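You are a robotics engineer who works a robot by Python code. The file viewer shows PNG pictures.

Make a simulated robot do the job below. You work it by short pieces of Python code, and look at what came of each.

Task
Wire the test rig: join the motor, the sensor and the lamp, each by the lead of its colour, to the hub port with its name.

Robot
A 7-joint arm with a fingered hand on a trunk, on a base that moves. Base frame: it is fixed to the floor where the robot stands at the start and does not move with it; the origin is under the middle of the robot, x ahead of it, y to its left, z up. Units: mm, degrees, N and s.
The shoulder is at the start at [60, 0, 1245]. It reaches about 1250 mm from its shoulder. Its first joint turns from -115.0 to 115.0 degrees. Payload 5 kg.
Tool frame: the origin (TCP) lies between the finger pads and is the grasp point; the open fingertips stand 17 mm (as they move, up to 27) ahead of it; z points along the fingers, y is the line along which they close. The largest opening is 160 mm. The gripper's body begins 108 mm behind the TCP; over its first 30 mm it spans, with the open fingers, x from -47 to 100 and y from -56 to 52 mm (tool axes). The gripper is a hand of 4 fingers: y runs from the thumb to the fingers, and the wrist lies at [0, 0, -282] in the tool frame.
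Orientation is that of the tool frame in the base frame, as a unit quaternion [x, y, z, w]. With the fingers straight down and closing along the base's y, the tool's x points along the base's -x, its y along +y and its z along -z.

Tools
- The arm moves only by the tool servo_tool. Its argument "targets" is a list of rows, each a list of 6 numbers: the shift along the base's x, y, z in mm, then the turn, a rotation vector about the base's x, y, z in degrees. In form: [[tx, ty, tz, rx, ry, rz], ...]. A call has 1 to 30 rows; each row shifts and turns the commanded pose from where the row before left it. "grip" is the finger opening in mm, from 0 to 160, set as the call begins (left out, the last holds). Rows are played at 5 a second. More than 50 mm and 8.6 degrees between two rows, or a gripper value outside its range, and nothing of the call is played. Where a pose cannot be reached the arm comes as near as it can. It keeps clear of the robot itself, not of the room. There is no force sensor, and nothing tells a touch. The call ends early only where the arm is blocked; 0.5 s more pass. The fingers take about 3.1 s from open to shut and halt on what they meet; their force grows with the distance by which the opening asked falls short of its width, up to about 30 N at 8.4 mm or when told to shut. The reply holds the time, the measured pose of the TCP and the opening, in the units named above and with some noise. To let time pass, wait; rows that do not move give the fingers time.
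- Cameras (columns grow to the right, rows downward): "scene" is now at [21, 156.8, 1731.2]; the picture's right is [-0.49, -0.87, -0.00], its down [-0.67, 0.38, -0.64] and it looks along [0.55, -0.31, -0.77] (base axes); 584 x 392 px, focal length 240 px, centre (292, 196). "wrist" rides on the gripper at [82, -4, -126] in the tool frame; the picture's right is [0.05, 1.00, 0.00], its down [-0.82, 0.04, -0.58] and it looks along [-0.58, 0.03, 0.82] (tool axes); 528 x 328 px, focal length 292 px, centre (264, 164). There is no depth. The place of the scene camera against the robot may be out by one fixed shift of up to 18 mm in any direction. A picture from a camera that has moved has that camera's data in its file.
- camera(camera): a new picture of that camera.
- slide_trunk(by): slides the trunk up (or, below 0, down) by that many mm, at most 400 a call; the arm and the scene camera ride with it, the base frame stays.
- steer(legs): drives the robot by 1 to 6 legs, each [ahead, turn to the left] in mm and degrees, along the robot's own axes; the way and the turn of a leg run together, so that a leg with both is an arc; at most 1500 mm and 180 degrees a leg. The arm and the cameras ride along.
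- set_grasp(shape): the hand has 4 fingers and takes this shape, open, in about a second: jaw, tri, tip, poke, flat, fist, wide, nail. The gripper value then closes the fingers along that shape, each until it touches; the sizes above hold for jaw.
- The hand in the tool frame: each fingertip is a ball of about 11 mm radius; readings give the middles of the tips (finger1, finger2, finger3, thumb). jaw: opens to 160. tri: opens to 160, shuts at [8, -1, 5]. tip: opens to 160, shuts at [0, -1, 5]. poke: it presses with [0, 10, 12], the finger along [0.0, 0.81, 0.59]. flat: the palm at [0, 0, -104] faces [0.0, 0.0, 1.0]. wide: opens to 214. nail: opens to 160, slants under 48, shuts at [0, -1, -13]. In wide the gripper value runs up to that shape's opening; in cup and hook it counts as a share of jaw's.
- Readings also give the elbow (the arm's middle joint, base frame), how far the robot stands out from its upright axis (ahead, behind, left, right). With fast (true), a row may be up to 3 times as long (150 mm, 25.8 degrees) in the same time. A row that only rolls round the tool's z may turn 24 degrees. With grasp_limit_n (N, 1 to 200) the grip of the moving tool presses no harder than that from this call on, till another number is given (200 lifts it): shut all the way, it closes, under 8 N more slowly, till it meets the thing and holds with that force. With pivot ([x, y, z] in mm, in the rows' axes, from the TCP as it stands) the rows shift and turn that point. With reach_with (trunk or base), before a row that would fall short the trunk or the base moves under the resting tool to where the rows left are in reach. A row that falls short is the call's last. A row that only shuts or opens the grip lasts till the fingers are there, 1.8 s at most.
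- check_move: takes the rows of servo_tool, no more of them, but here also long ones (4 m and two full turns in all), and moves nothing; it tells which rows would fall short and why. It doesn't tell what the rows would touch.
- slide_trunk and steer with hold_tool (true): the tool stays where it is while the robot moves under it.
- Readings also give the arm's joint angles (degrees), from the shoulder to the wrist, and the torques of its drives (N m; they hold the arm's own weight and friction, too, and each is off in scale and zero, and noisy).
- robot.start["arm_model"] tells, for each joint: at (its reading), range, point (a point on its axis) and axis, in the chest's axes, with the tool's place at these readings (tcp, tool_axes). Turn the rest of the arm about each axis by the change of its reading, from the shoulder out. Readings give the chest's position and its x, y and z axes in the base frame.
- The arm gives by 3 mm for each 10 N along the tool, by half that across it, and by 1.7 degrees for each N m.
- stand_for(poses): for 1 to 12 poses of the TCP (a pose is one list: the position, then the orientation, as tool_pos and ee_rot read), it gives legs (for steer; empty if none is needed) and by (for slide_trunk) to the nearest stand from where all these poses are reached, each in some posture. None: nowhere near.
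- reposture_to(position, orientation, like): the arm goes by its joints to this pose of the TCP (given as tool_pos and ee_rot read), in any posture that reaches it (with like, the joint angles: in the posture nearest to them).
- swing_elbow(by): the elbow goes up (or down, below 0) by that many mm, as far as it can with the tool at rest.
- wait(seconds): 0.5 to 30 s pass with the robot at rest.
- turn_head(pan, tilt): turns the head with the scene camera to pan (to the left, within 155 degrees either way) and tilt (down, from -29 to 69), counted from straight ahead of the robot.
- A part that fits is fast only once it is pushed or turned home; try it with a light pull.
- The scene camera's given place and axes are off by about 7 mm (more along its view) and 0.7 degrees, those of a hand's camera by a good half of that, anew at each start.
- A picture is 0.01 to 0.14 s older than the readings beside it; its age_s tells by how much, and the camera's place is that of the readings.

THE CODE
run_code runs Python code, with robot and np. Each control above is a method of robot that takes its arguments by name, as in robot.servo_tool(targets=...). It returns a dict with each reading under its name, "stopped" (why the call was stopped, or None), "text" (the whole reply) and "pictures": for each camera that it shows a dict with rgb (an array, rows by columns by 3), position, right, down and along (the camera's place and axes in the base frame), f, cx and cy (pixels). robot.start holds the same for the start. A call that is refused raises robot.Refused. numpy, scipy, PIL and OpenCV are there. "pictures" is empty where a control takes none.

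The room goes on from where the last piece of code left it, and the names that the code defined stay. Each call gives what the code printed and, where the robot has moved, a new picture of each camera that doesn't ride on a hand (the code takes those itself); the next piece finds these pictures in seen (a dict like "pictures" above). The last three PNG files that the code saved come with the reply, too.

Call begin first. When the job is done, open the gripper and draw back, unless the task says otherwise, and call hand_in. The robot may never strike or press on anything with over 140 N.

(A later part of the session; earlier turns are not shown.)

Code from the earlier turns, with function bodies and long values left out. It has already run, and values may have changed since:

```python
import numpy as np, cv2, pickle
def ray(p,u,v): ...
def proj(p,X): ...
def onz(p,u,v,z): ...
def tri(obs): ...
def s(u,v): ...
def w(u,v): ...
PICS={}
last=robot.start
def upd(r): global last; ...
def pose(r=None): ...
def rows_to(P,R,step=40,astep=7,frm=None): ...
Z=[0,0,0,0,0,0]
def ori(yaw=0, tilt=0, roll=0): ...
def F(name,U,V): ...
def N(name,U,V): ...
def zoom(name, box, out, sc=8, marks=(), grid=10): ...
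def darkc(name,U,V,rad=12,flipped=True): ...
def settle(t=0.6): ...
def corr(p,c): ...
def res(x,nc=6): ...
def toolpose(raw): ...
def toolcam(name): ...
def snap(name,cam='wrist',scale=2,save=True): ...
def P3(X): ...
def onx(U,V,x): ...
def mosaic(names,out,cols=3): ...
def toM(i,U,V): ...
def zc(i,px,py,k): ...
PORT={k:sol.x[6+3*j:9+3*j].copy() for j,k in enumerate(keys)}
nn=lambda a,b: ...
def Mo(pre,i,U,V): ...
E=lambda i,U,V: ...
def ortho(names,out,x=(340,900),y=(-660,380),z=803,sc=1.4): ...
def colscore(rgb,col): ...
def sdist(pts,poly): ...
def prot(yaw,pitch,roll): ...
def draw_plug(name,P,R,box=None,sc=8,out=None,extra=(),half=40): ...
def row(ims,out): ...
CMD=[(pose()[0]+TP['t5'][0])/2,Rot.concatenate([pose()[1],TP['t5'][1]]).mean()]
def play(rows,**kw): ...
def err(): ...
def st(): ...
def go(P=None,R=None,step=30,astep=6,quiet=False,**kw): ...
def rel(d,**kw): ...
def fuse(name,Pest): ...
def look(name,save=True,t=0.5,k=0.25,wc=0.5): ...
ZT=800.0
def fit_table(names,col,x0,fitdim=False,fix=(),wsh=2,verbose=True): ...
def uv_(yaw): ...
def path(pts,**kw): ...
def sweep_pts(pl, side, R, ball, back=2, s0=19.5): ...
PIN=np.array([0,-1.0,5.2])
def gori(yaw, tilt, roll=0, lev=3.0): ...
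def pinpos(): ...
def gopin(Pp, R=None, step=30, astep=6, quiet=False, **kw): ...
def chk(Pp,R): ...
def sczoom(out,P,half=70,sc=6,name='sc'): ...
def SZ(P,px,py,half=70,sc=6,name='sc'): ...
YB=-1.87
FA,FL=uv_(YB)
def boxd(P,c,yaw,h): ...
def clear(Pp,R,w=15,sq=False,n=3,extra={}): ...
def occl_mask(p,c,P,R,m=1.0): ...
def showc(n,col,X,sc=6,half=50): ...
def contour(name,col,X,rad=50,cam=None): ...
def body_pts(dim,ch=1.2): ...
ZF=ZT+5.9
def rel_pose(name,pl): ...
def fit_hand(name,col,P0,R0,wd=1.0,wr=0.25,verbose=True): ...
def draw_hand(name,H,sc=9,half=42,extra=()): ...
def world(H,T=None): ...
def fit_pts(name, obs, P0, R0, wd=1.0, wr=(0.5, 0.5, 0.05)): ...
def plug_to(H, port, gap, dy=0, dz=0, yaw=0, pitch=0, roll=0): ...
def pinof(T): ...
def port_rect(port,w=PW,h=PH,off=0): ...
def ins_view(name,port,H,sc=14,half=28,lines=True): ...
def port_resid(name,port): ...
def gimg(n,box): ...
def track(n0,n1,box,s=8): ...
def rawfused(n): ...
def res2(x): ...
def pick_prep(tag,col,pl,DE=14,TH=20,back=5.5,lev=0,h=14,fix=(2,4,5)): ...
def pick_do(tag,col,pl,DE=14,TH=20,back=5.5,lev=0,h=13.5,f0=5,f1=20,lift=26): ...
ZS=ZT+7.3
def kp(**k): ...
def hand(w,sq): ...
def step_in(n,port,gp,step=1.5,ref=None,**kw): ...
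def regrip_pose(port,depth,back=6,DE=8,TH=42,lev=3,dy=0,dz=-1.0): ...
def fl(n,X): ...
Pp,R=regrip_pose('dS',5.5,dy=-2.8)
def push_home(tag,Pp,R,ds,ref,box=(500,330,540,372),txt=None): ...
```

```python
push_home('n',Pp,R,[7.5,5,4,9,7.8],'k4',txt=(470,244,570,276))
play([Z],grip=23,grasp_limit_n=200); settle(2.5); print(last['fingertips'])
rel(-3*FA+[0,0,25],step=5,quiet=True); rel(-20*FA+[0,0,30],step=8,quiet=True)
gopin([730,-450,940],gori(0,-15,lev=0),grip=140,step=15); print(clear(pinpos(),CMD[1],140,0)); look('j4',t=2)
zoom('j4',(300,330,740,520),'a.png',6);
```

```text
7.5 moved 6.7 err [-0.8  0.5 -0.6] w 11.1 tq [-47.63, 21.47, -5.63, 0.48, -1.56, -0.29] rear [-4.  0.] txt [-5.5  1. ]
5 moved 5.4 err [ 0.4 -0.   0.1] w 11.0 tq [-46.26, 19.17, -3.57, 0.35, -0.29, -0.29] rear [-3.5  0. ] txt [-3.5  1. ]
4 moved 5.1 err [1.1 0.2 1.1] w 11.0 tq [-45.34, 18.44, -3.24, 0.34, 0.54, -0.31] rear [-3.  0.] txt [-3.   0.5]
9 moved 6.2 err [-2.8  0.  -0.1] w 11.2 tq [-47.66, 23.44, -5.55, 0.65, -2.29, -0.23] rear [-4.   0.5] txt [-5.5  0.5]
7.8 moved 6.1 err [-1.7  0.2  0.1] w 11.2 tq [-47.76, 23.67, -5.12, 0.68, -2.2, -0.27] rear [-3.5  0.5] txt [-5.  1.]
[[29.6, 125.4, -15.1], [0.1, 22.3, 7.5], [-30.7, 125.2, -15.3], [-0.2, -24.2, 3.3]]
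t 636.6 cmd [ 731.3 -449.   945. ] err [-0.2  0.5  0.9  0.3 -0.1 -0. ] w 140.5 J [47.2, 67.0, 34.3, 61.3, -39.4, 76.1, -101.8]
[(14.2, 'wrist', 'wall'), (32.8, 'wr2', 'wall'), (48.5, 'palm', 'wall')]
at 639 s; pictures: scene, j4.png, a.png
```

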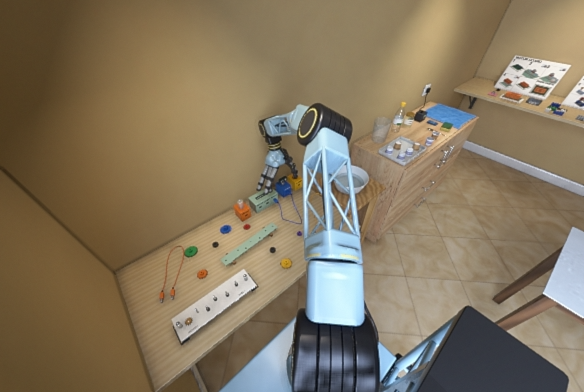

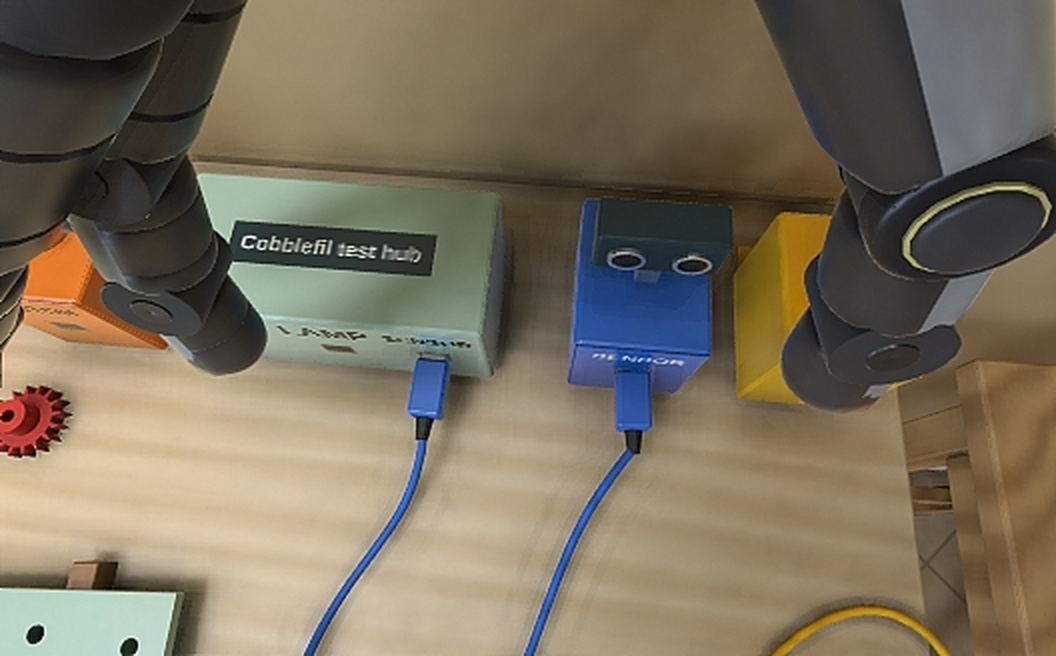

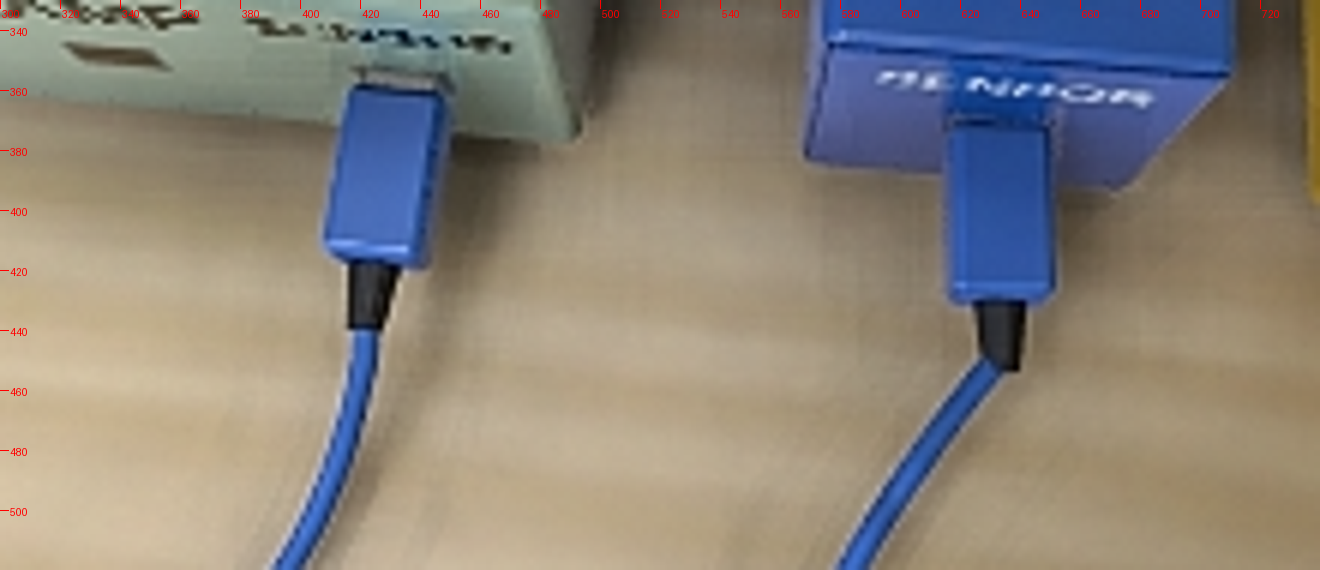

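```python
PIN[1]=0.2
def behind_pose(port,gap,TH=35,dy=-0.7,dz=-1.3,DE=0):
    return PORT[port]-(gap+25.8+8)*FA+dy*FL+[0,0,dz],gori(YB+DE,TH,lev=2)
Pp,R=behind_pose('hS',5); print(clear(Pp,R,16,0),clear(Pp+7*FA,R,9,0),clear(Pp+7*FA,R,9,1))
gopin([690,-420,930],gori(0,10,lev=0),grip=18,step=15,quiet=True); gopin(Pp+[0,0,30]-3*FA,R,step=12,quiet=True); settle(1.5)
gopin(Pp,R,step=5,quiet=True); look('k2'); play([Z],grip=8); look('k3',False,t=1,k=0); print(last['width'],last['fingertips'])
row([zoom(n,(440,260,620,440),None,8) for n in('k2','k3')],'a.png')
```

```text
[(5.4, 'f2', 'pS'), (6.9, 'th', 'pS'), (17.9, 'f3_0', 'hub')] [(-2.2, 'f2', 'pS'), (-0.1, 'th', 'pS'), (11.3, 'f3_0', 'hub')] [(-2.2, 'f2', 'pS'), (-0.8, 'f3_0', 'hub'), (-0.1, 'th', 'pS')]
8.8 [[30.5, 122.0, -12.2], [-0.2, 15.0, 6.0], [-30.3, 123.9, -13.8], [0.7, -16.7, 4.3]]
at 648 s; pictures: scene, k2.png, a.png
```

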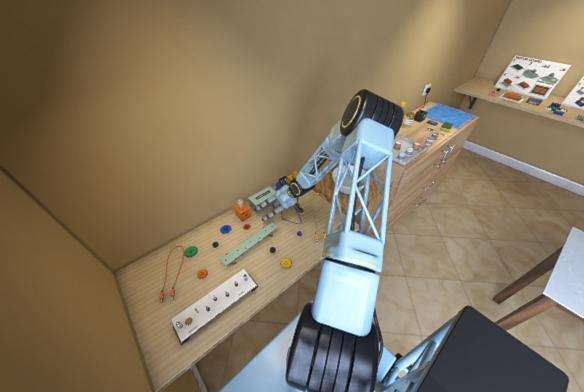

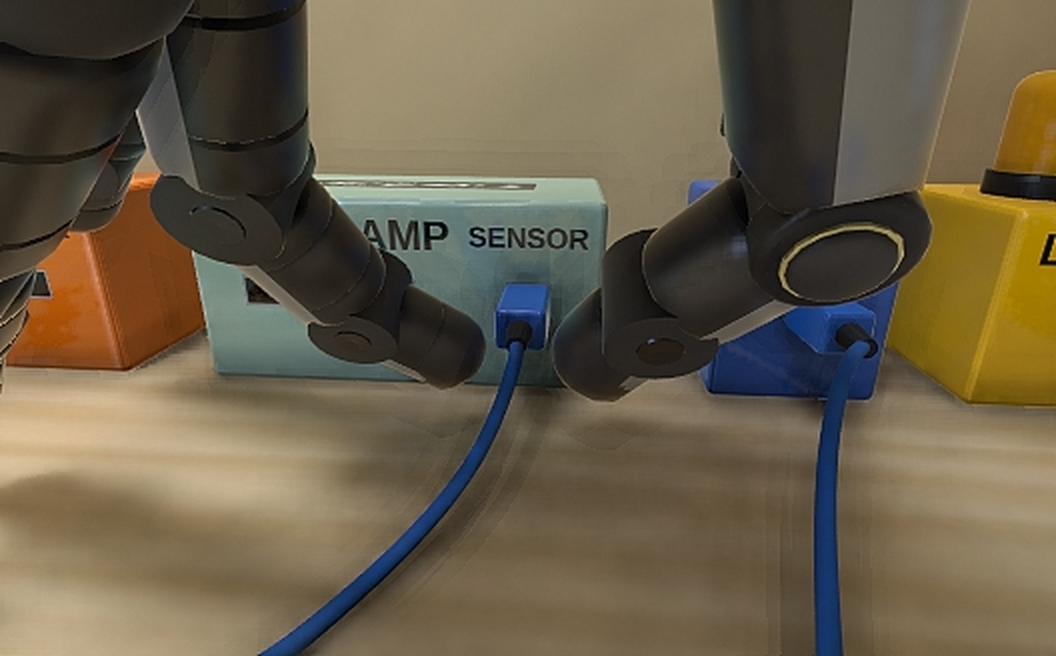

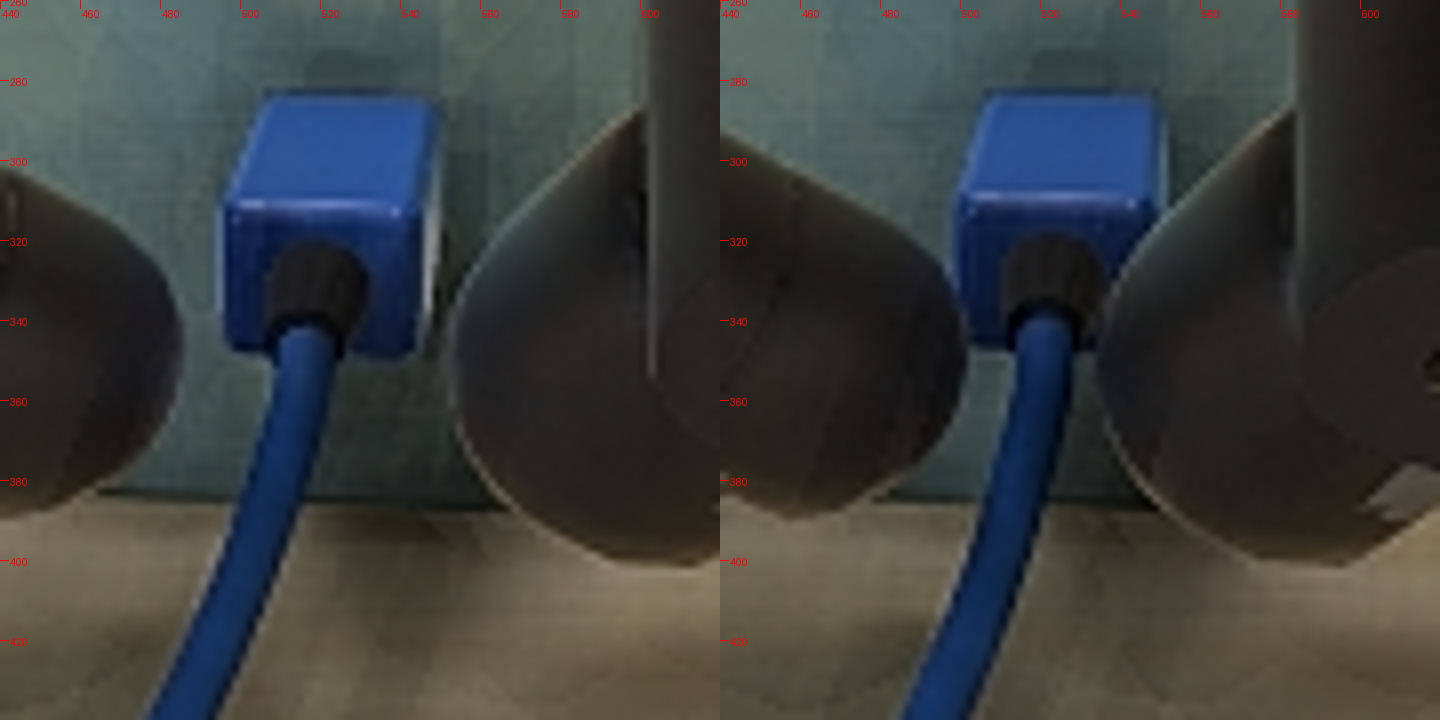

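```python
Pp=Pp+[0,0,1.0]
def push_home(tag,Pp,R,ds,ref,box=(500,330,540,372),txt=None,lim=6,tqmax=4.2):
    t0=None
    for d in ds:
        gopin(Pp+d*FA,R,step=1,quiet=True); e=look(tag+str(d),False,k=0,wc=0); tr=track(ref,tag+str(d),box)
        print(d,'moved',round(d+e[:3]@FA,1),'err',e[:3].round(1),'w',last['width'],'tq',last['joint torques'][1:],'rear',tr,'txt',track(ref,tag+str(d),txt,14) if txt else '')
        if np.abs(tr).max()>lim: print('slip'); break
print(last['joint torques'])
push_home('n',Pp,R,[2,4,6,7.5,9,10.5,12],'k3',box=(500,284,546,330),txt=(470,222,590,252),lim=14)
row([zoom(n,(440,220,620,420),None,5) for n in('n2','n6','n12')],'a.png')
```

```text
[-0.07, -46.47, 12.97, -7.53, 0.19, -1.06, -0.22]
2 moved 2.4 err [0.4 0.1 0.5] w 8.8 tq [-45.88, 12.64, -7.24, 0.3, -0.92, -0.24] rear [-2.5  7. ] txt [-1.5  6. ]
4 moved 3.4 err [-0.6  0.2 -0.2] w 8.8 tq [-45.86, 12.63, -7.67, 0.19, -1.09, -0.2] rear [-3.5  8. ] txt [-2.   6.5]
6 moved 6.4 err [ 0.4  0.4 -0.2] w 7.9 tq [-46.24, 13.14, -8.58, 0.22, -1.39, -0.26] rear [-3.5 12. ] txt [-1.5  9. ]
7.5 moved 6.7 err [-0.7  1.2 -0.5] w 8.7 tq [-47.33, 14.3, -9.2, 0.24, -1.83, -0.32] rear [-3.5 11.5] txt [-1.5  8. ]
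9 moved 7.4 err [-1.6  0.5  0.2] w 9.2 tq [-47.89, 15.98, -9.86, 0.42, -2.36, -0.41] rear [-3.5 10.5] txt [-3.   9.5]
10.5 moved 7.6 err [-2.9  0.4 -0.3] w 8.7 tq [-48.15, 16.42, -10.54, 0.28, -2.79, -0.3] rear [-4.5 11.5] txt [-3.5  8. ]
12 moved 7.9 err [-4.1  0.3  0.2] w 9.7 tq [-48.26, 16.98, -11.46, 0.31, -3.05, -0.26] rear [-5.  11.5] txt [-4.  8.]
at 657 s; pictures: scene, a.png
```

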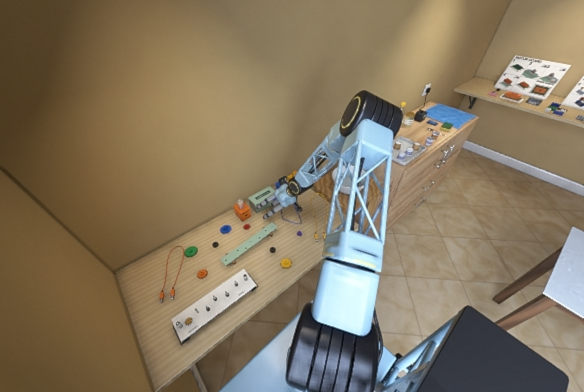

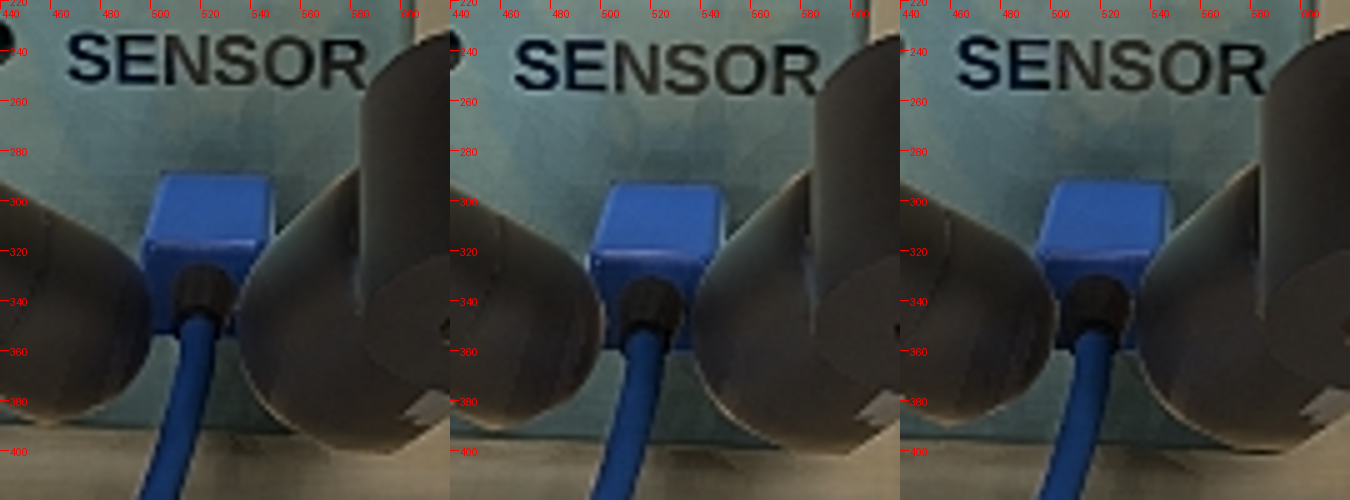

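```python
push_home('n',Pp,R,[13.5,15,16.5],'k3',box=(500,284,546,330),txt=(470,222,590,252),lim=15)
print(last['fingertips'])
gopin(Pp,R,step=2,quiet=True); play([Z],grip=20); settle(1)
rel(-3*FA+[0,0,30],step=6,quiet=True); rel(-20*FA+[0,0,30],step=8,quiet=True)
def topview(name,y,grip=120):
    gopin([700,y,935],gori(0,0,lev=0),grip=grip,step=15,quiet=True); gopin([748,y,925],gori(0,-8,lev=0),step=10,quiet=True); print(clear(pinpos(),CMD[1],grip,0)); look(name,False,t=1.5)
print(clear([748,-450,925],gori(0,-8,lev=0),120,0))
gopin([700,-450,935],gori(0,0,lev=0),grip=120,step=15,quiet=True); gopin([730,-450,940],gori(0,-15,lev=0),step=10,quiet=True); look('j5',False,t=2)
row([zoom('j5',(380,330,480,450),None,14),zoom('j5',(580,340,680,460),None,14)],'a.png');
```

```text
13.5 moved 10.1 err [-3.3  0.5  0.6] w 10.4 tq [-47.98, 18.12, -12.11, 0.35, -3.41, -0.26] rear [-3.5 10. ] txt [-3.5 10.5]
15 moved 9.8 err [-5.2  0.7 -0.1] w 10.4 tq [-50.56, 19.2, -13.94, 0.45, -4.11, -0.13] rear [-4.  10.5] txt [-3.5 10.5]
16.5 moved 9.3 err [-7.2  0.9 -0.9] w 10.4 tq [-49.89, 20.44, -13.59, 0.41, -4.52, -0.13] rear [-4.  10.5] txt [-3.  10.5]
[[30.0, 95.4, 3.9], [-0.4, 14.0, 5.5], [-30.0, 95.9, 3.5], [0.0, -15.8, 3.4]]
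[(25.5, 'th', 'shead'), (30.5, 'wrist', 'wall'), (33.8, 'thi', 'shead')]
at 673 s; pictures: scene, a.png
```

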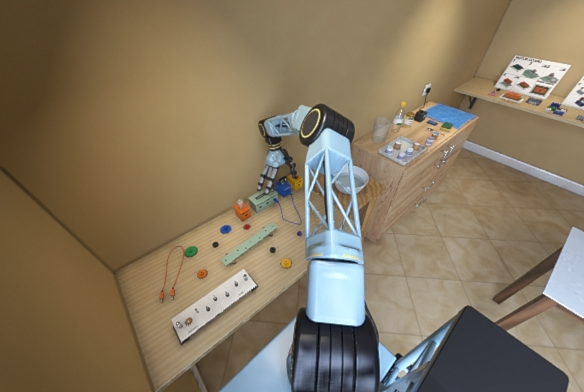

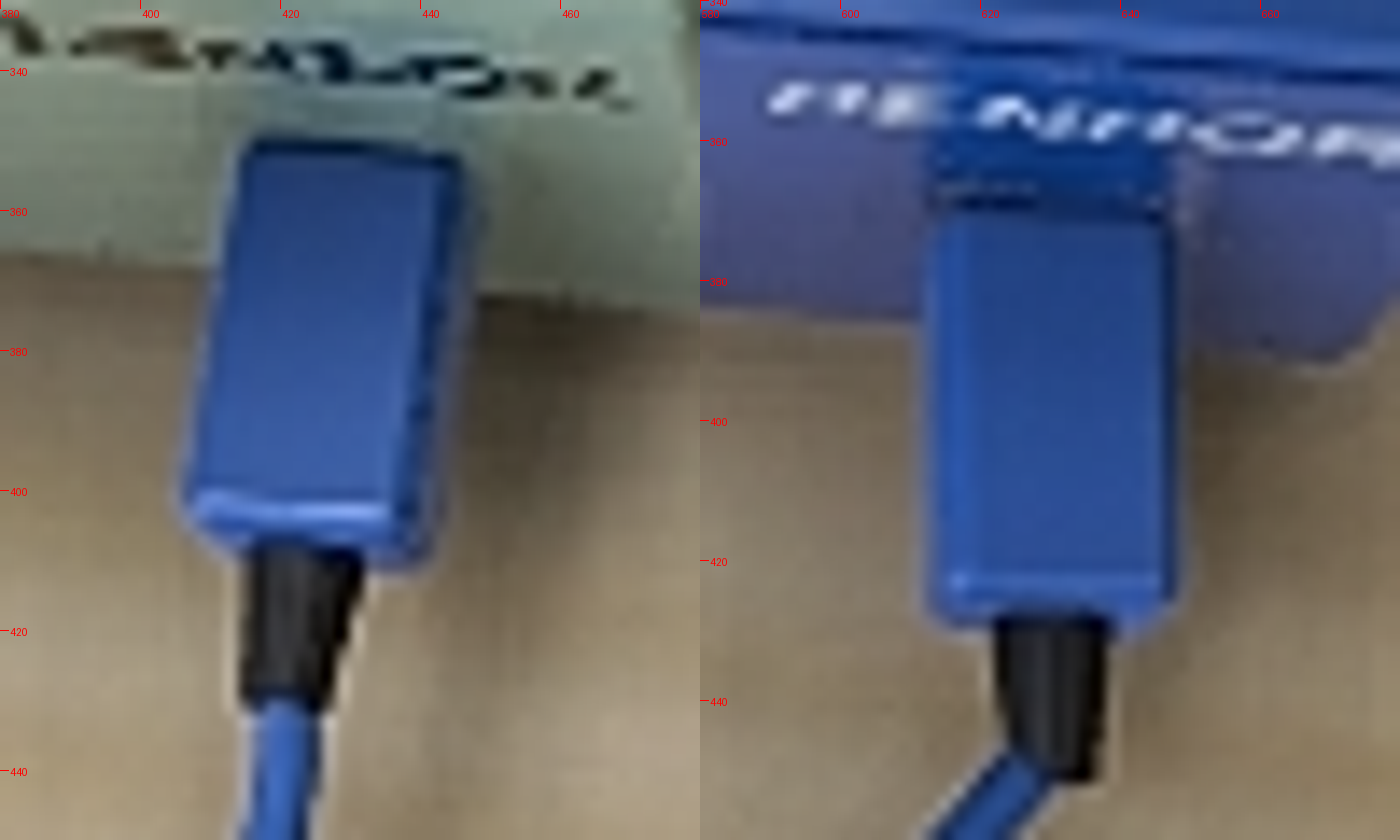

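```python
Pp,R=behind_pose('dS',3,dz=-0.5,DE=4); print(clear(Pp,R,16,0),clear(Pp+6*FA,R,9,1,5))
gopin([690,-490,930],gori(0,10,lev=0),grip=18,step=15,quiet=True); gopin(Pp+[0,0,30]-3*FA,R,step=12,quiet=True); settle(1.5)
gopin(Pp,R,step=5,quiet=True); look('k2',False); play([Z],grip=8); look('k3',False,t=1,k=0); print(last['width'],last['fingertips'],last['joint torques'])
row([zoom(n,(400,260,620,440),None,6) for n in('k2','k3')],'a.png')
```

```text
[(22.9, 'f3_0', 'hub'), (23.3, 'f1_0', 'table'), (23.7, 'th', 'sensor')] [(3.2, 'f3_0', 'pS'), (4.4, 'f3_0', 'hub'), (8.5, 'f1_0', 'table'), (16.5, 'f3_1', 'hub'), (18.0, 'th', 'sensor')]
6.3 [[30.0, 121.4, -10.8], [-0.9, 12.5, 6.2], [-29.4, 120.0, -10.2], [-0.7, -15.9, 4.0]] [-1.4, -46.66, 18.2, -7.06, 0.44, -0.93, -0.31]
at 682 s; pictures: scene, a.png
```

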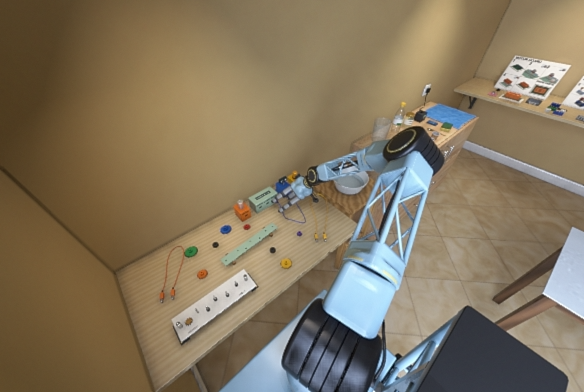

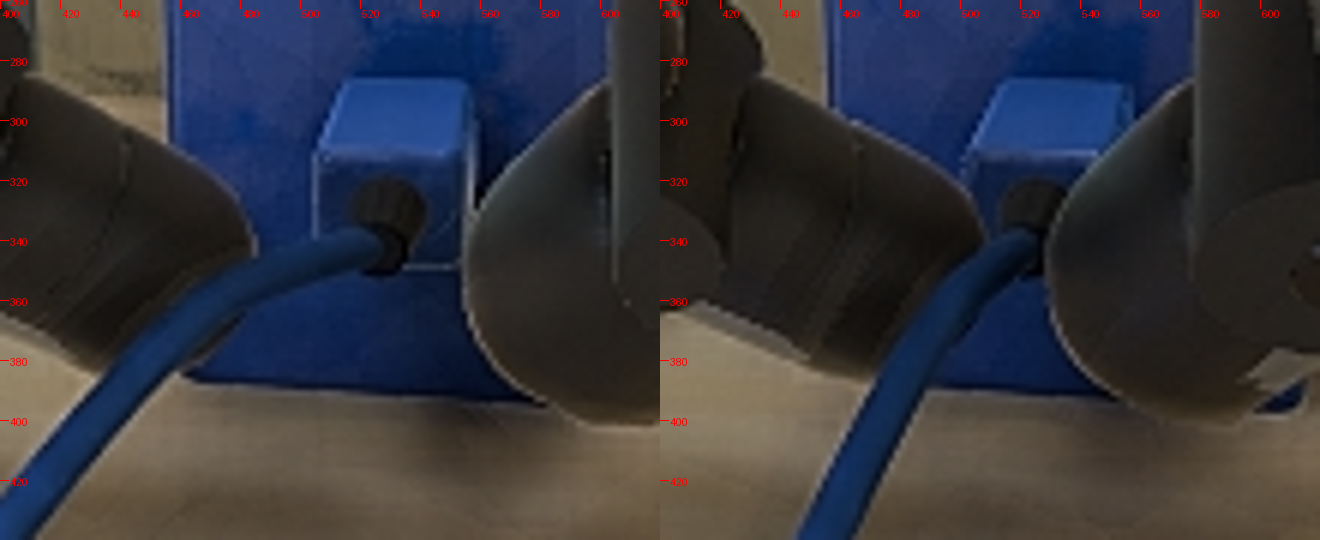

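```python
Pp=Pp-1.5*FL+[0,0,0.8]
push_home('n',Pp,R,[0,4,7,9,11,13],'k3',box=(504,286,550,320),txt=(480,222,590,252),lim=15)
def back_off(Pp,R):
    gopin(Pp+2*FA,R,step=2,quiet=True); play([Z],grip=20,grasp_limit_n=200); settle(2.5); print(last['fingertips'])
    rel(-1*FA+[0,0,32],step=6,quiet=True); rel(-20*FA+[0,0,30],step=8,quiet=True)
def topview(name,y,grip=120):
    gopin([700,y,935],gori(0,0,lev=0),grip=grip,step=15,quiet=True); gopin([730-(-450-y)*.033,y,940],gori(0,-15,lev=0),step=10,quiet=True); look(name,False,t=2)
def gapzoom(name,ports,out='a.png'):
    ims=[]
    for k in ports:
        U,V=fl(name,PORT[k]-9*FA); ims.append(zoom(name,(U-40,V-45,U+40,V+55),None,12))
    row(ims,out)
back_off(Pp,R); topview('j6',-450); gapzoom('j6',['hS','dS'])
```

```text
0 moved -0.3 err [-0.3  0.6  0.1] w 7.5 tq [-47.75, 18.17, -7.39, 0.36, -0.9, -0.28] rear [-6.5  2. ] txt [-6.  2.]
4 moved 2.8 err [-1.1  0.5 -0.1] w 7.5 tq [-48.06, 18.95, -6.9, 0.44, -1.01, -0.25] rear [-9.5  4. ] txt [-9.  3.]
7 moved 5.5 err [-1.5  0.2 -0.3] w 7.8 tq [-48.8, 20.14, -8.29, 0.36, -1.76, -0.26] rear [-10.5   8. ] txt [-9.5  5. ]
9 moved 8.2 err [-0.8 -0.3 -1.2] w 9.3 tq [-48.84, 20.09, -8.88, 0.53, -2.0, -0.17] rear [-10.   10.5] txt [-10.   6.]
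11 moved 7.6 err [-3.4  0.2 -1. ] w 7.6 tq [-48.37, 21.45, -8.4, 0.43, -2.53, -0.23] rear [-10.   10.5] txt [-10.5   6. ]
13 moved 8.6 err [-4.3  0.8 -0.6] w 10.1 tq [-50.12, 23.76, -10.04, 0.5, -3.5, -0.29] rear [-10.   11.5] txt [-10.5   6.5]
[[30.8, 125.3, -15.2], [-0.3, 21.3, 7.6], [-30.1, 123.8, -13.4], [0.8, -21.9, 4.0]]
at 705 s; pictures: scene, a.png
```

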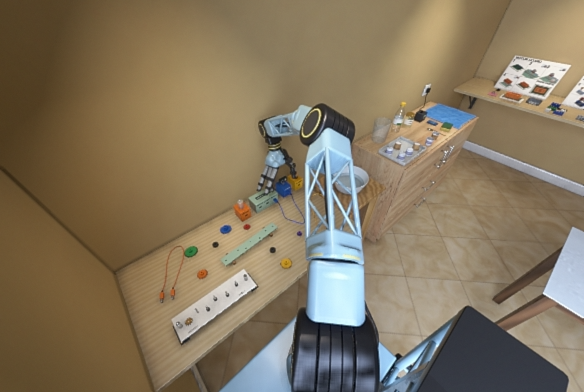

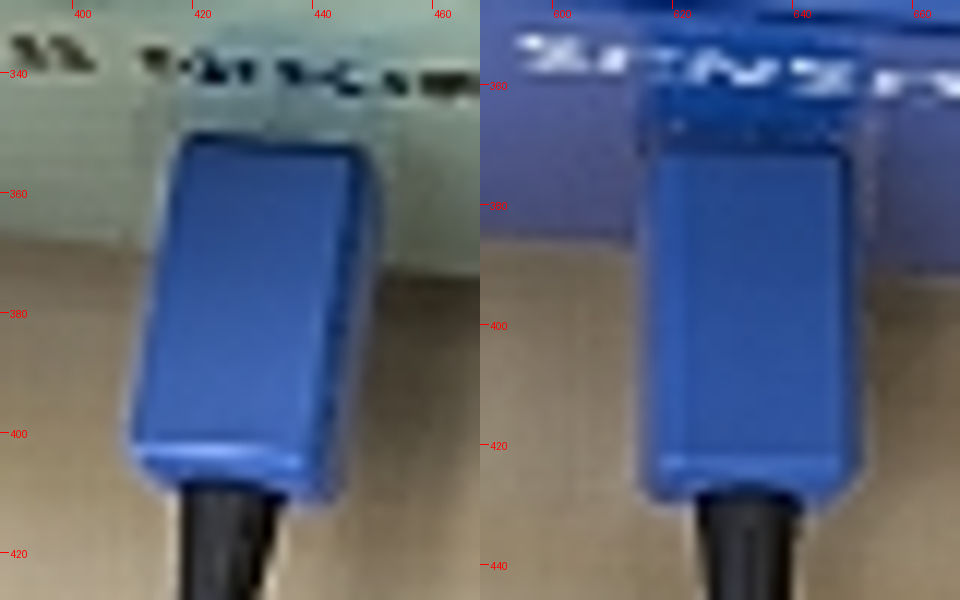

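```python
def reardist(name,port,U,V):
    X=onz(*F(name,U,V),832+5.6); return round(float((PORT[port]-X)@FA),1)
print(reardist('j6','hS',423,402),reardist('j6','dS',632,423),reardist('j4','hS',423,411),reardist('j4','dS',633,425))
gopin([600,-470,980],gori(0,0,lev=0),step=20,quiet=True); gopin([470,-480,990],gori(0,-22,lev=0),grip=160,step=20); look('y0',t=1)
```

```text
23.0 24.1 26.5 25.2
t 709.3 cmd [ 471.9 -480.2  994.8] err [-1.6  0.2 -0.6  0.  -0.3 -0. ] w 160.0 J [68.0, 49.1, 36.0, 96.6, -43.3, 68.1, -101.9]
at 710 s; pictures: scene, y0.png
```

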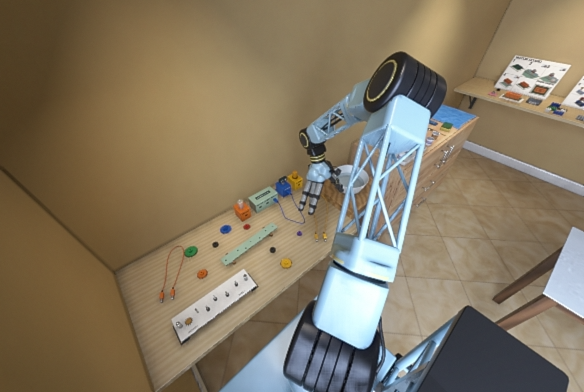

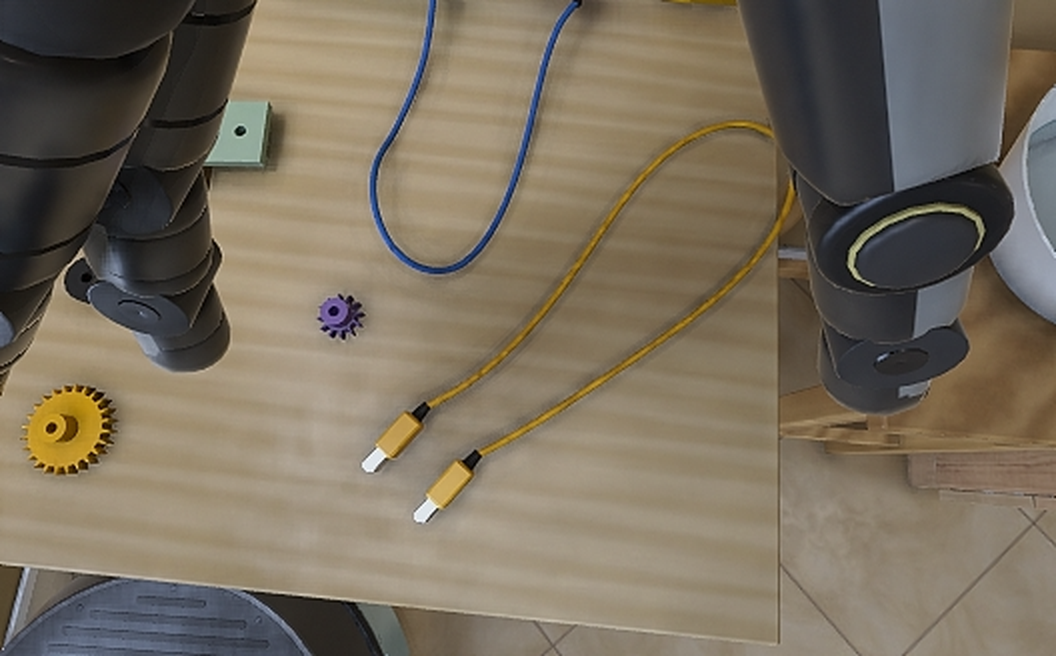

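```python
gopin([450,-420,880],gori(-40,0,lev=0),grip=60,step=20,quiet=True); gopin([432,-420,860],None,quiet=True); look('y1',False,t=1.5)
Y1=fit_table(['y0','y1'],'y',[450,-405,ZS,140,0,90],fix=(2,4,5),wsh=1)
Y2=fit_table(['y0','y1'],'y',[426,-439,ZS,140,0,90],fix=(2,4,5),wsh=1)
row([draw_plug('y1',Y[:3],prot(*Y[3:]),sc=6,half=45) for Y in (Y1,Y2)],'a.png')
```

```text
y [ 448.1 -406.4  807.3  141.2   -0.    90. ] dim [25.8 14.6 11.8] rms 0.39 shifts [-0.5  0.3]
y [ 423.4 -437.4  807.3  141.4    0.    90. ] dim [25.8 14.6 11.8] rms 0.29 shifts [0.3 0.3]
at 714 s; pictures: scene, a.png
```

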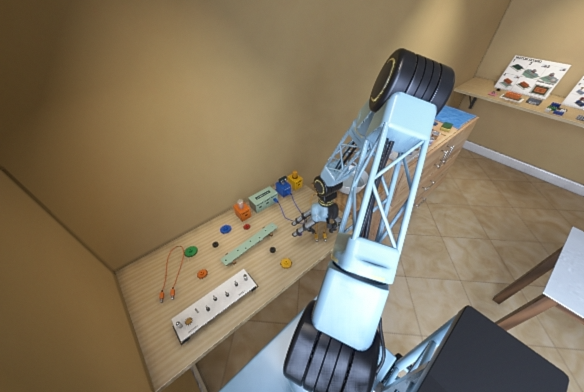

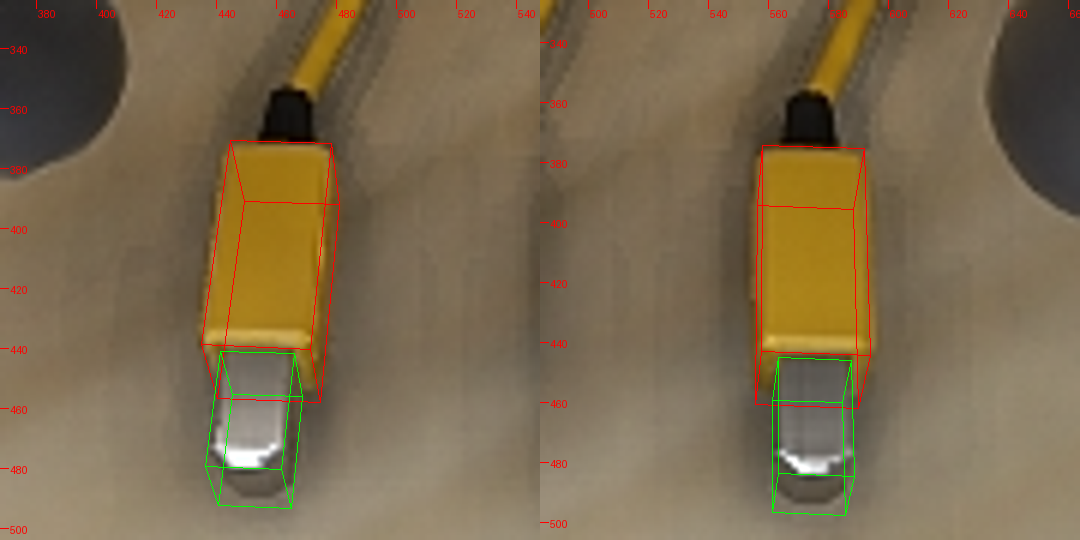

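```python
def flip(tag,pl,hyaw,grip=7,lev=-2,press=1.5,ds=(7,14,19,25),off=5.2):
    # the finger presses on the plug's edge on the hand's left and drags to the hand's left
    Rk=gori(hyaw,0,lev=lev); ball=np.array([0,grip/2+10.5,6.2]); a,l=uv_(hyaw)
    c0=np.array([*pl[:2],ZT+14.6+11])+off*l-Rk.apply(ball)
    print('clear',clear(c0+Rk.apply(PIN),Rk,grip,0,2),clear(c0+Rk.apply(PIN)+25*l,Rk,grip,0,2))
    go(c0+[0,0,20],Rk,step=12,quiet=True,grip=grip,grasp_limit_n=200); settle(2)
    go(c0+[0,0,5],Rk,step=5,quiet=True); look(tag+'0',False)
    c0=c0+[0,0,-press]; go(c0,Rk,step=2,quiet=True); print(look(tag+'1',False,k=0,wc=0).round(1),last['joint torques'])
    ns=[tag+'0',tag+'1']
    for i,d in enumerate(ds):
        go(c0+d*l+[0,0,1.5 if i==len(ds)-1 else 0],Rk,step=1.5,quiet=True); look(tag+str(i+2),False,k=0); ns.append(tag+str(i+2))
    rel([0,0,20],step=6,quiet=True,grip=40); 
    gopin(np.array([*pl[:2],ZT+50])+13*l-10*a,gori(hyaw,0,lev=0),quiet=True); look(tag+'e',False,t=1)
    row([zoom(n,(440,280,620,480),None,3,grid=0) for n in ns[1:]+[tag+'e']],'a.png')
flip('f',Y1,Y1[3]-180)
```

```text
clear [(20.2, 'f3_0', 'purple'), (26.1, 'f2d', 'table')] [(20.3, 'f2d', 'purple'), (26.1, 'f2d', 'table')]
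[ 0.1 -0.1  1.5  0.1  0.1  0.1] [-0.78, -39.19, 7.87, -6.66, 0.07, 0.16, -0.29]
at 731 s; pictures: scene, a.png
```

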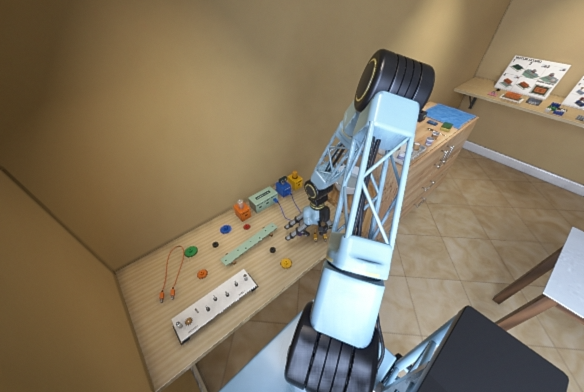

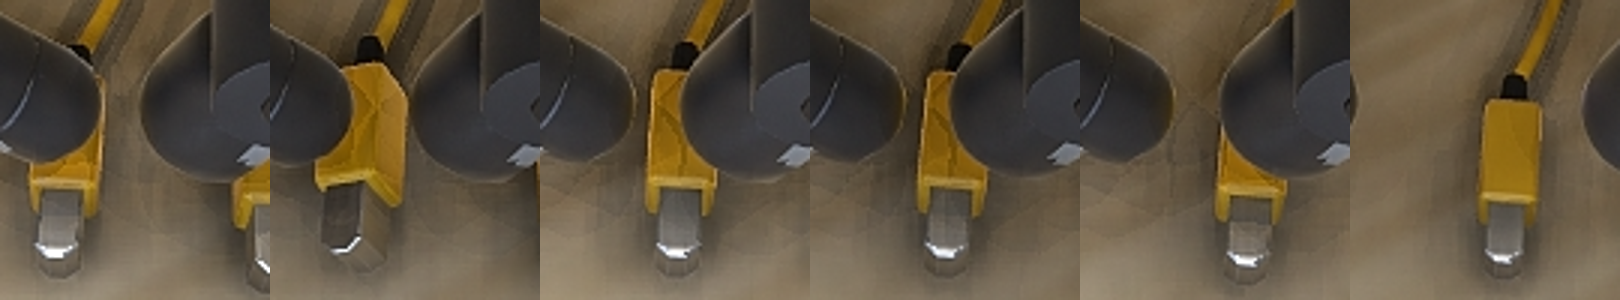

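```python
def flip(tag,pl,hyaw,grip=10,lev=0,press=2.5,ds=((5,0),(9,.7),(13,1.8),(17,2.5),(22,1),(27,-1)),off=4.3,show=True):
    Rk=gori(hyaw,0,lev=lev); ball=np.array([0,grip/2+10.5,6.2]); a,l=uv_(hyaw)
    c0=np.array([*pl[:2],ZT+14.6+11])+off*l-Rk.apply(ball)
    print('clear',clear(c0+Rk.apply(PIN),Rk,grip,0,2),clear(c0+Rk.apply(PIN)+25*l,Rk,grip,0,2))
    go(c0+[0,0,20],Rk,step=12,quiet=True,grip=grip,grasp_limit_n=200); settle(2)
    go(c0+[0,0,5],Rk,step=5,quiet=True); look(tag+'0',False)
    c0=c0+[0,0,-press]; go(c0,Rk,step=2,quiet=True); print(look(tag+'1',False,k=0,wc=0).round(1),last['joint torques'])
    ns=[tag+'1']
    for i,(d,dn) in enumerate(ds):
        go(c0+d*l+[0,0,-dn],Rk,step=1.5,quiet=True); e=look(tag+str(i+2),False,k=0); ns.append(tag+str(i+2)); print(d,e[:3].round(1),last['joint torques'][1],end='; ')
    rel([0,0,20],step=6,quiet=True,grip=40); 
    gopin(np.array([*pl[:2],ZT+50])+13*l-10*a,gori(hyaw,0,lev=0),quiet=True); look(tag+'e',False,t=1)
    row([zoom(n,(460,290,590,470),None,3,grid=0) for n in ns+[tag+'e']],'a.png')
Y1=fit_table(['fe'],'y',[455,-398,ZS,141,0,90],fix=(2,4,5),wsh=30)
flip('f',Y1,Y1[3]-180)
```

```text
y [ 450.8 -402.4  807.3  140.7    0.    90. ] dim [25.8 14.6 11.8] rms 0.41 shifts [0. 0.]
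clear [(24.2, 'f3_0', 'purple'), (26.8, 'f2d', 'table')] [(19.3, 'f2d', 'purple'), (25.5, 'f2', 'purple')]
[ 1.2 -0.4  3.8  0.3 -0.1 -0.3] [-0.42, -36.72, 8.23, -5.89, 0.12, 0.16, -0.21]
5 [ 0.5 -0.1 -0.4] -40.32; 9 [ 0.7 -0.1  0.5] -41.15; 13 [-0.6  0.5 -0.7] -41.63; 17 [ 0.1 -1.   0. ] -41.37; 22 [ 0.8 -0.5  0.3] -40.75; 27 [-0.3  0.2  0.1] -40.84;
at 750 s; pictures: scene, a.png
```

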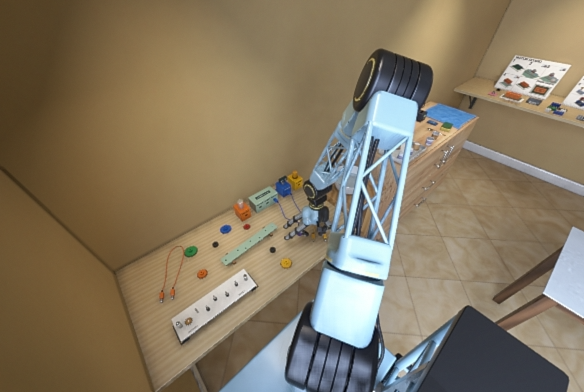

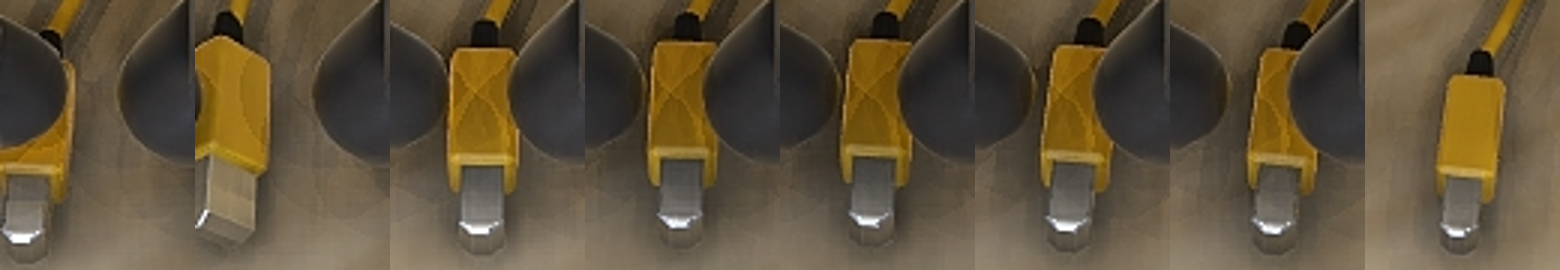

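```python
Y1=fit_table(['fe'],'y',[462,-388,ZS,141,0,90],fix=(2,4,5),wsh=30)
flip('f',Y1,Y1[3]-180,grip=3,press=1.5,ds=((4,0),(8,.3),(12,.8),(17,1.5),(23,1.8),(29,2)),off=4.3)
```

```text
y [ 454.7 -401.9  807.3   40.8    0.    90. ] dim [25.8 14.6 11.8] rms 1.82 shifts [-0. -0.]
clear [(26.8, 'f2d', 'table'), (31.3, 'thi', 'table')] [(26.8, 'f2d', 'table'), (31.3, 'thi', 'table')]
[-0.2 -1.   1.8 -0.1 -0.1  0.1] [-0.81, -39.23, 4.87, -6.11, 0.12, -0.14, -0.33]
4 [ 1.  -0.9  1.8] -38.64; 8 [ 0.8 -0.7  1.4] -39.94; 12 [-0.  -0.3  1.5] -39.6; 17 [-0.5  0.4  2.9] -39.17; 23 [-1.2  0.6  2.5] -38.77; 29 [-0.8 -0.5  3.4] -38.47;
at 771 s; pictures: scene, a.png
```

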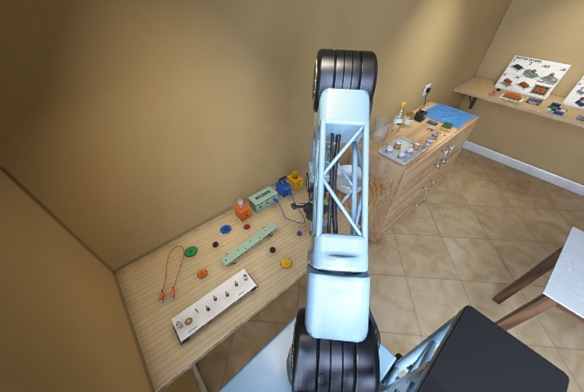

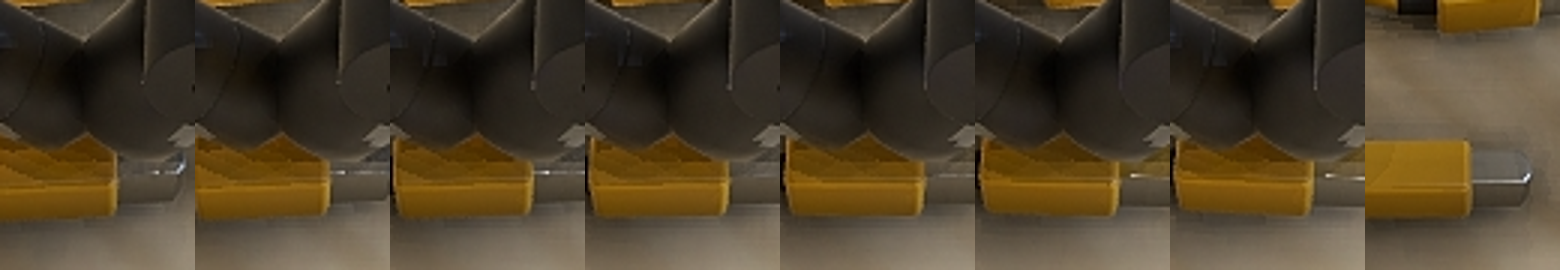

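```python
gopin([445,-420,900],gori(-40,0,lev=0),grip=100,step=20,quiet=True); look('y1',t=1.5)
```

```text
at 776 s; pictures: scene, y1.png
```

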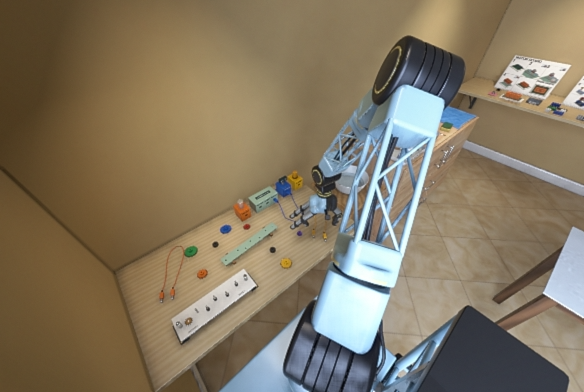

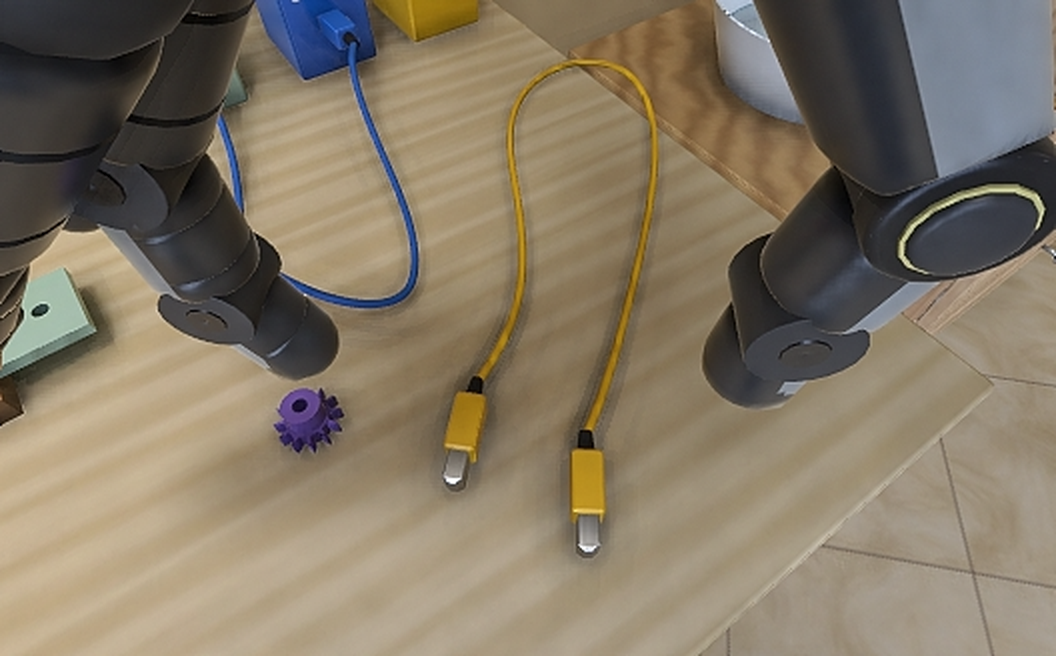

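```python
def loc(name,col,U,V,yaw,standing,**k):
    z=ZS if standing else ZF; X=onz(*F(name,U,V),z+3); pl=fit_table([name],col,[X[0],X[1],z,yaw,0,90 if standing else 0],fix=(2,4,5),wsh=30)
    assert np.linalg.norm(pl[:2]-X[:2])<6 and abs(pl[3]-yaw)<12,'bad fit'
    return pl
Y1=loc('y1','y',466,421,138,True)
flip('f',Y1,Y1[3]-180,grip=5,press=1.5,ds=((4,0),(8,.3),(12,.8),(17,1.5),(23,1.8),(29,2)),off=4.3)
```

```text
y [ 473.5 -413.4  807.3  134.8    0.    90. ] dim [25.8 14.6 11.8] rms 0.42 shifts [-0.  0.]
clear [(19.6, 'f2d', 'purple'), (26.8, 'f2d', 'table')] [(9.7, 'f2', 'purple'), (10.8, 'f2d', 'purple')]
[ 1.9 -0.   2.3  0.1 -0.2  0. ] [0.1, -38.93, 8.96, -6.6, 0.08, 0.23, -0.37]
4 [-0.4  0.1  2.7] -37.13; 8 [ 0.5 -0.3 -0.9] -41.49; 12 [-0.  -0.2  0.5] -42.08; 17 [ 0.2 -0.4  0. ] -41.8; 23 [-0.  -0.5  0.2] -41.6; 29 [-0.1 -0.5  0. ] -41.69;
at 795 s; pictures: scene, a.png
```

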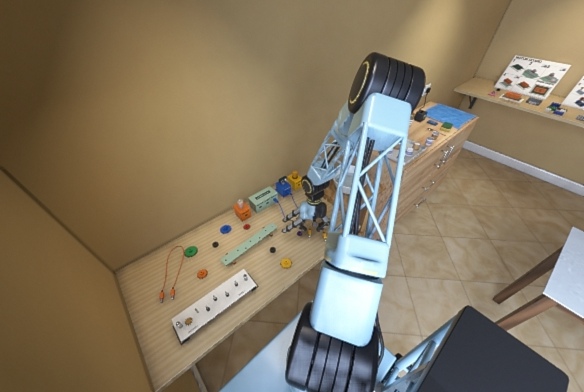

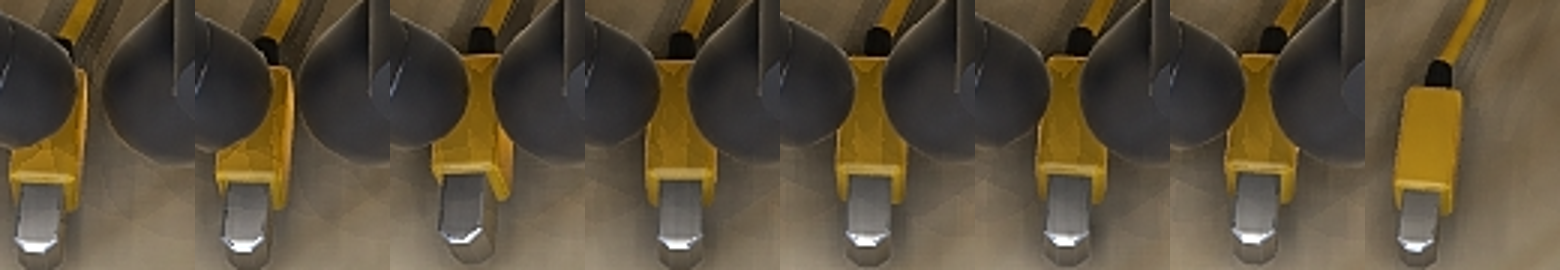

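```python
def flipfast(tag,pl,hyaw,grip=24,press=2.5,dist=24,off=5.0,drop=1.0):
    Rk=gori(hyaw,0,lev=-1); ball=np.array([0,grip/2+10.5,6.2]); a,l=uv_(hyaw)
    c0=np.array([*pl[:2],ZT+14.6+11])+off*l-Rk.apply(ball)
    print('clear',clear(c0+Rk.apply(PIN),Rk,grip,0,2),clear(c0+Rk.apply(PIN)+dist*l,Rk,grip,0,2))
    go(c0+[0,0,20],Rk,step=12,quiet=True,grip=grip,grasp_limit_n=200); settle(1.5)
    go(c0+[0,0,5],Rk,step=5,quiet=True); look(tag+'0',False)
    c0=c0+[0,0,-press]; go(c0,Rk,step=2,quiet=True); print(look(tag+'1',False,k=0,wc=0).round(1),last['joint torques'])
    path([c0+dist*l+[0,0,-drop]]); look(tag+'2',False,k=0)
    rel([0,0,20],step=6,quiet=True,grip=50); 
    gopin(np.array([*pl[:2],ZT+50])+13*l-10*a,gori(hyaw,0,lev=0),quiet=True); look(tag+'e',False,t=1)
    row([zoom(tag+n,(420,290,620,480),None,4) for n in '12e'],'a.png')
gopin([440,-430,900],gori(-130,0,lev=0),grip=60,step=20,quiet=True); gopin([430,-440,860],gori(-219,0,lev=0),step=20,quiet=True); look('y2',False,t=1)
Y2=fit_table(['y2'],'y',Y2,fix=(2,4,5),wsh=30); assert abs(Y2[3]-141)<6 and np.linalg.norm(Y2[:2]-[423.4,-437.4])<4
flipfast('f',Y2,Y2[3]-360,grip=16)
```

```text
y [ 423.4 -437.4  807.3  141.4    0.    90. ] dim [25.8 14.6 11.8] rms 0.0 shifts []
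clear [(26.4, 'f2d', 'table'), (32.0, 'f1_0', 'table')] [(26.4, 'f2d', 'table'), (32.0, 'f1_0', 'table')]
[-0.6 -0.7  2.4 -0.   0.1 -0.1] [-0.72, -37.37, 3.0, -5.76, 0.23, 0.28, -0.34]
at 813 s; pictures: scene, a.png
```

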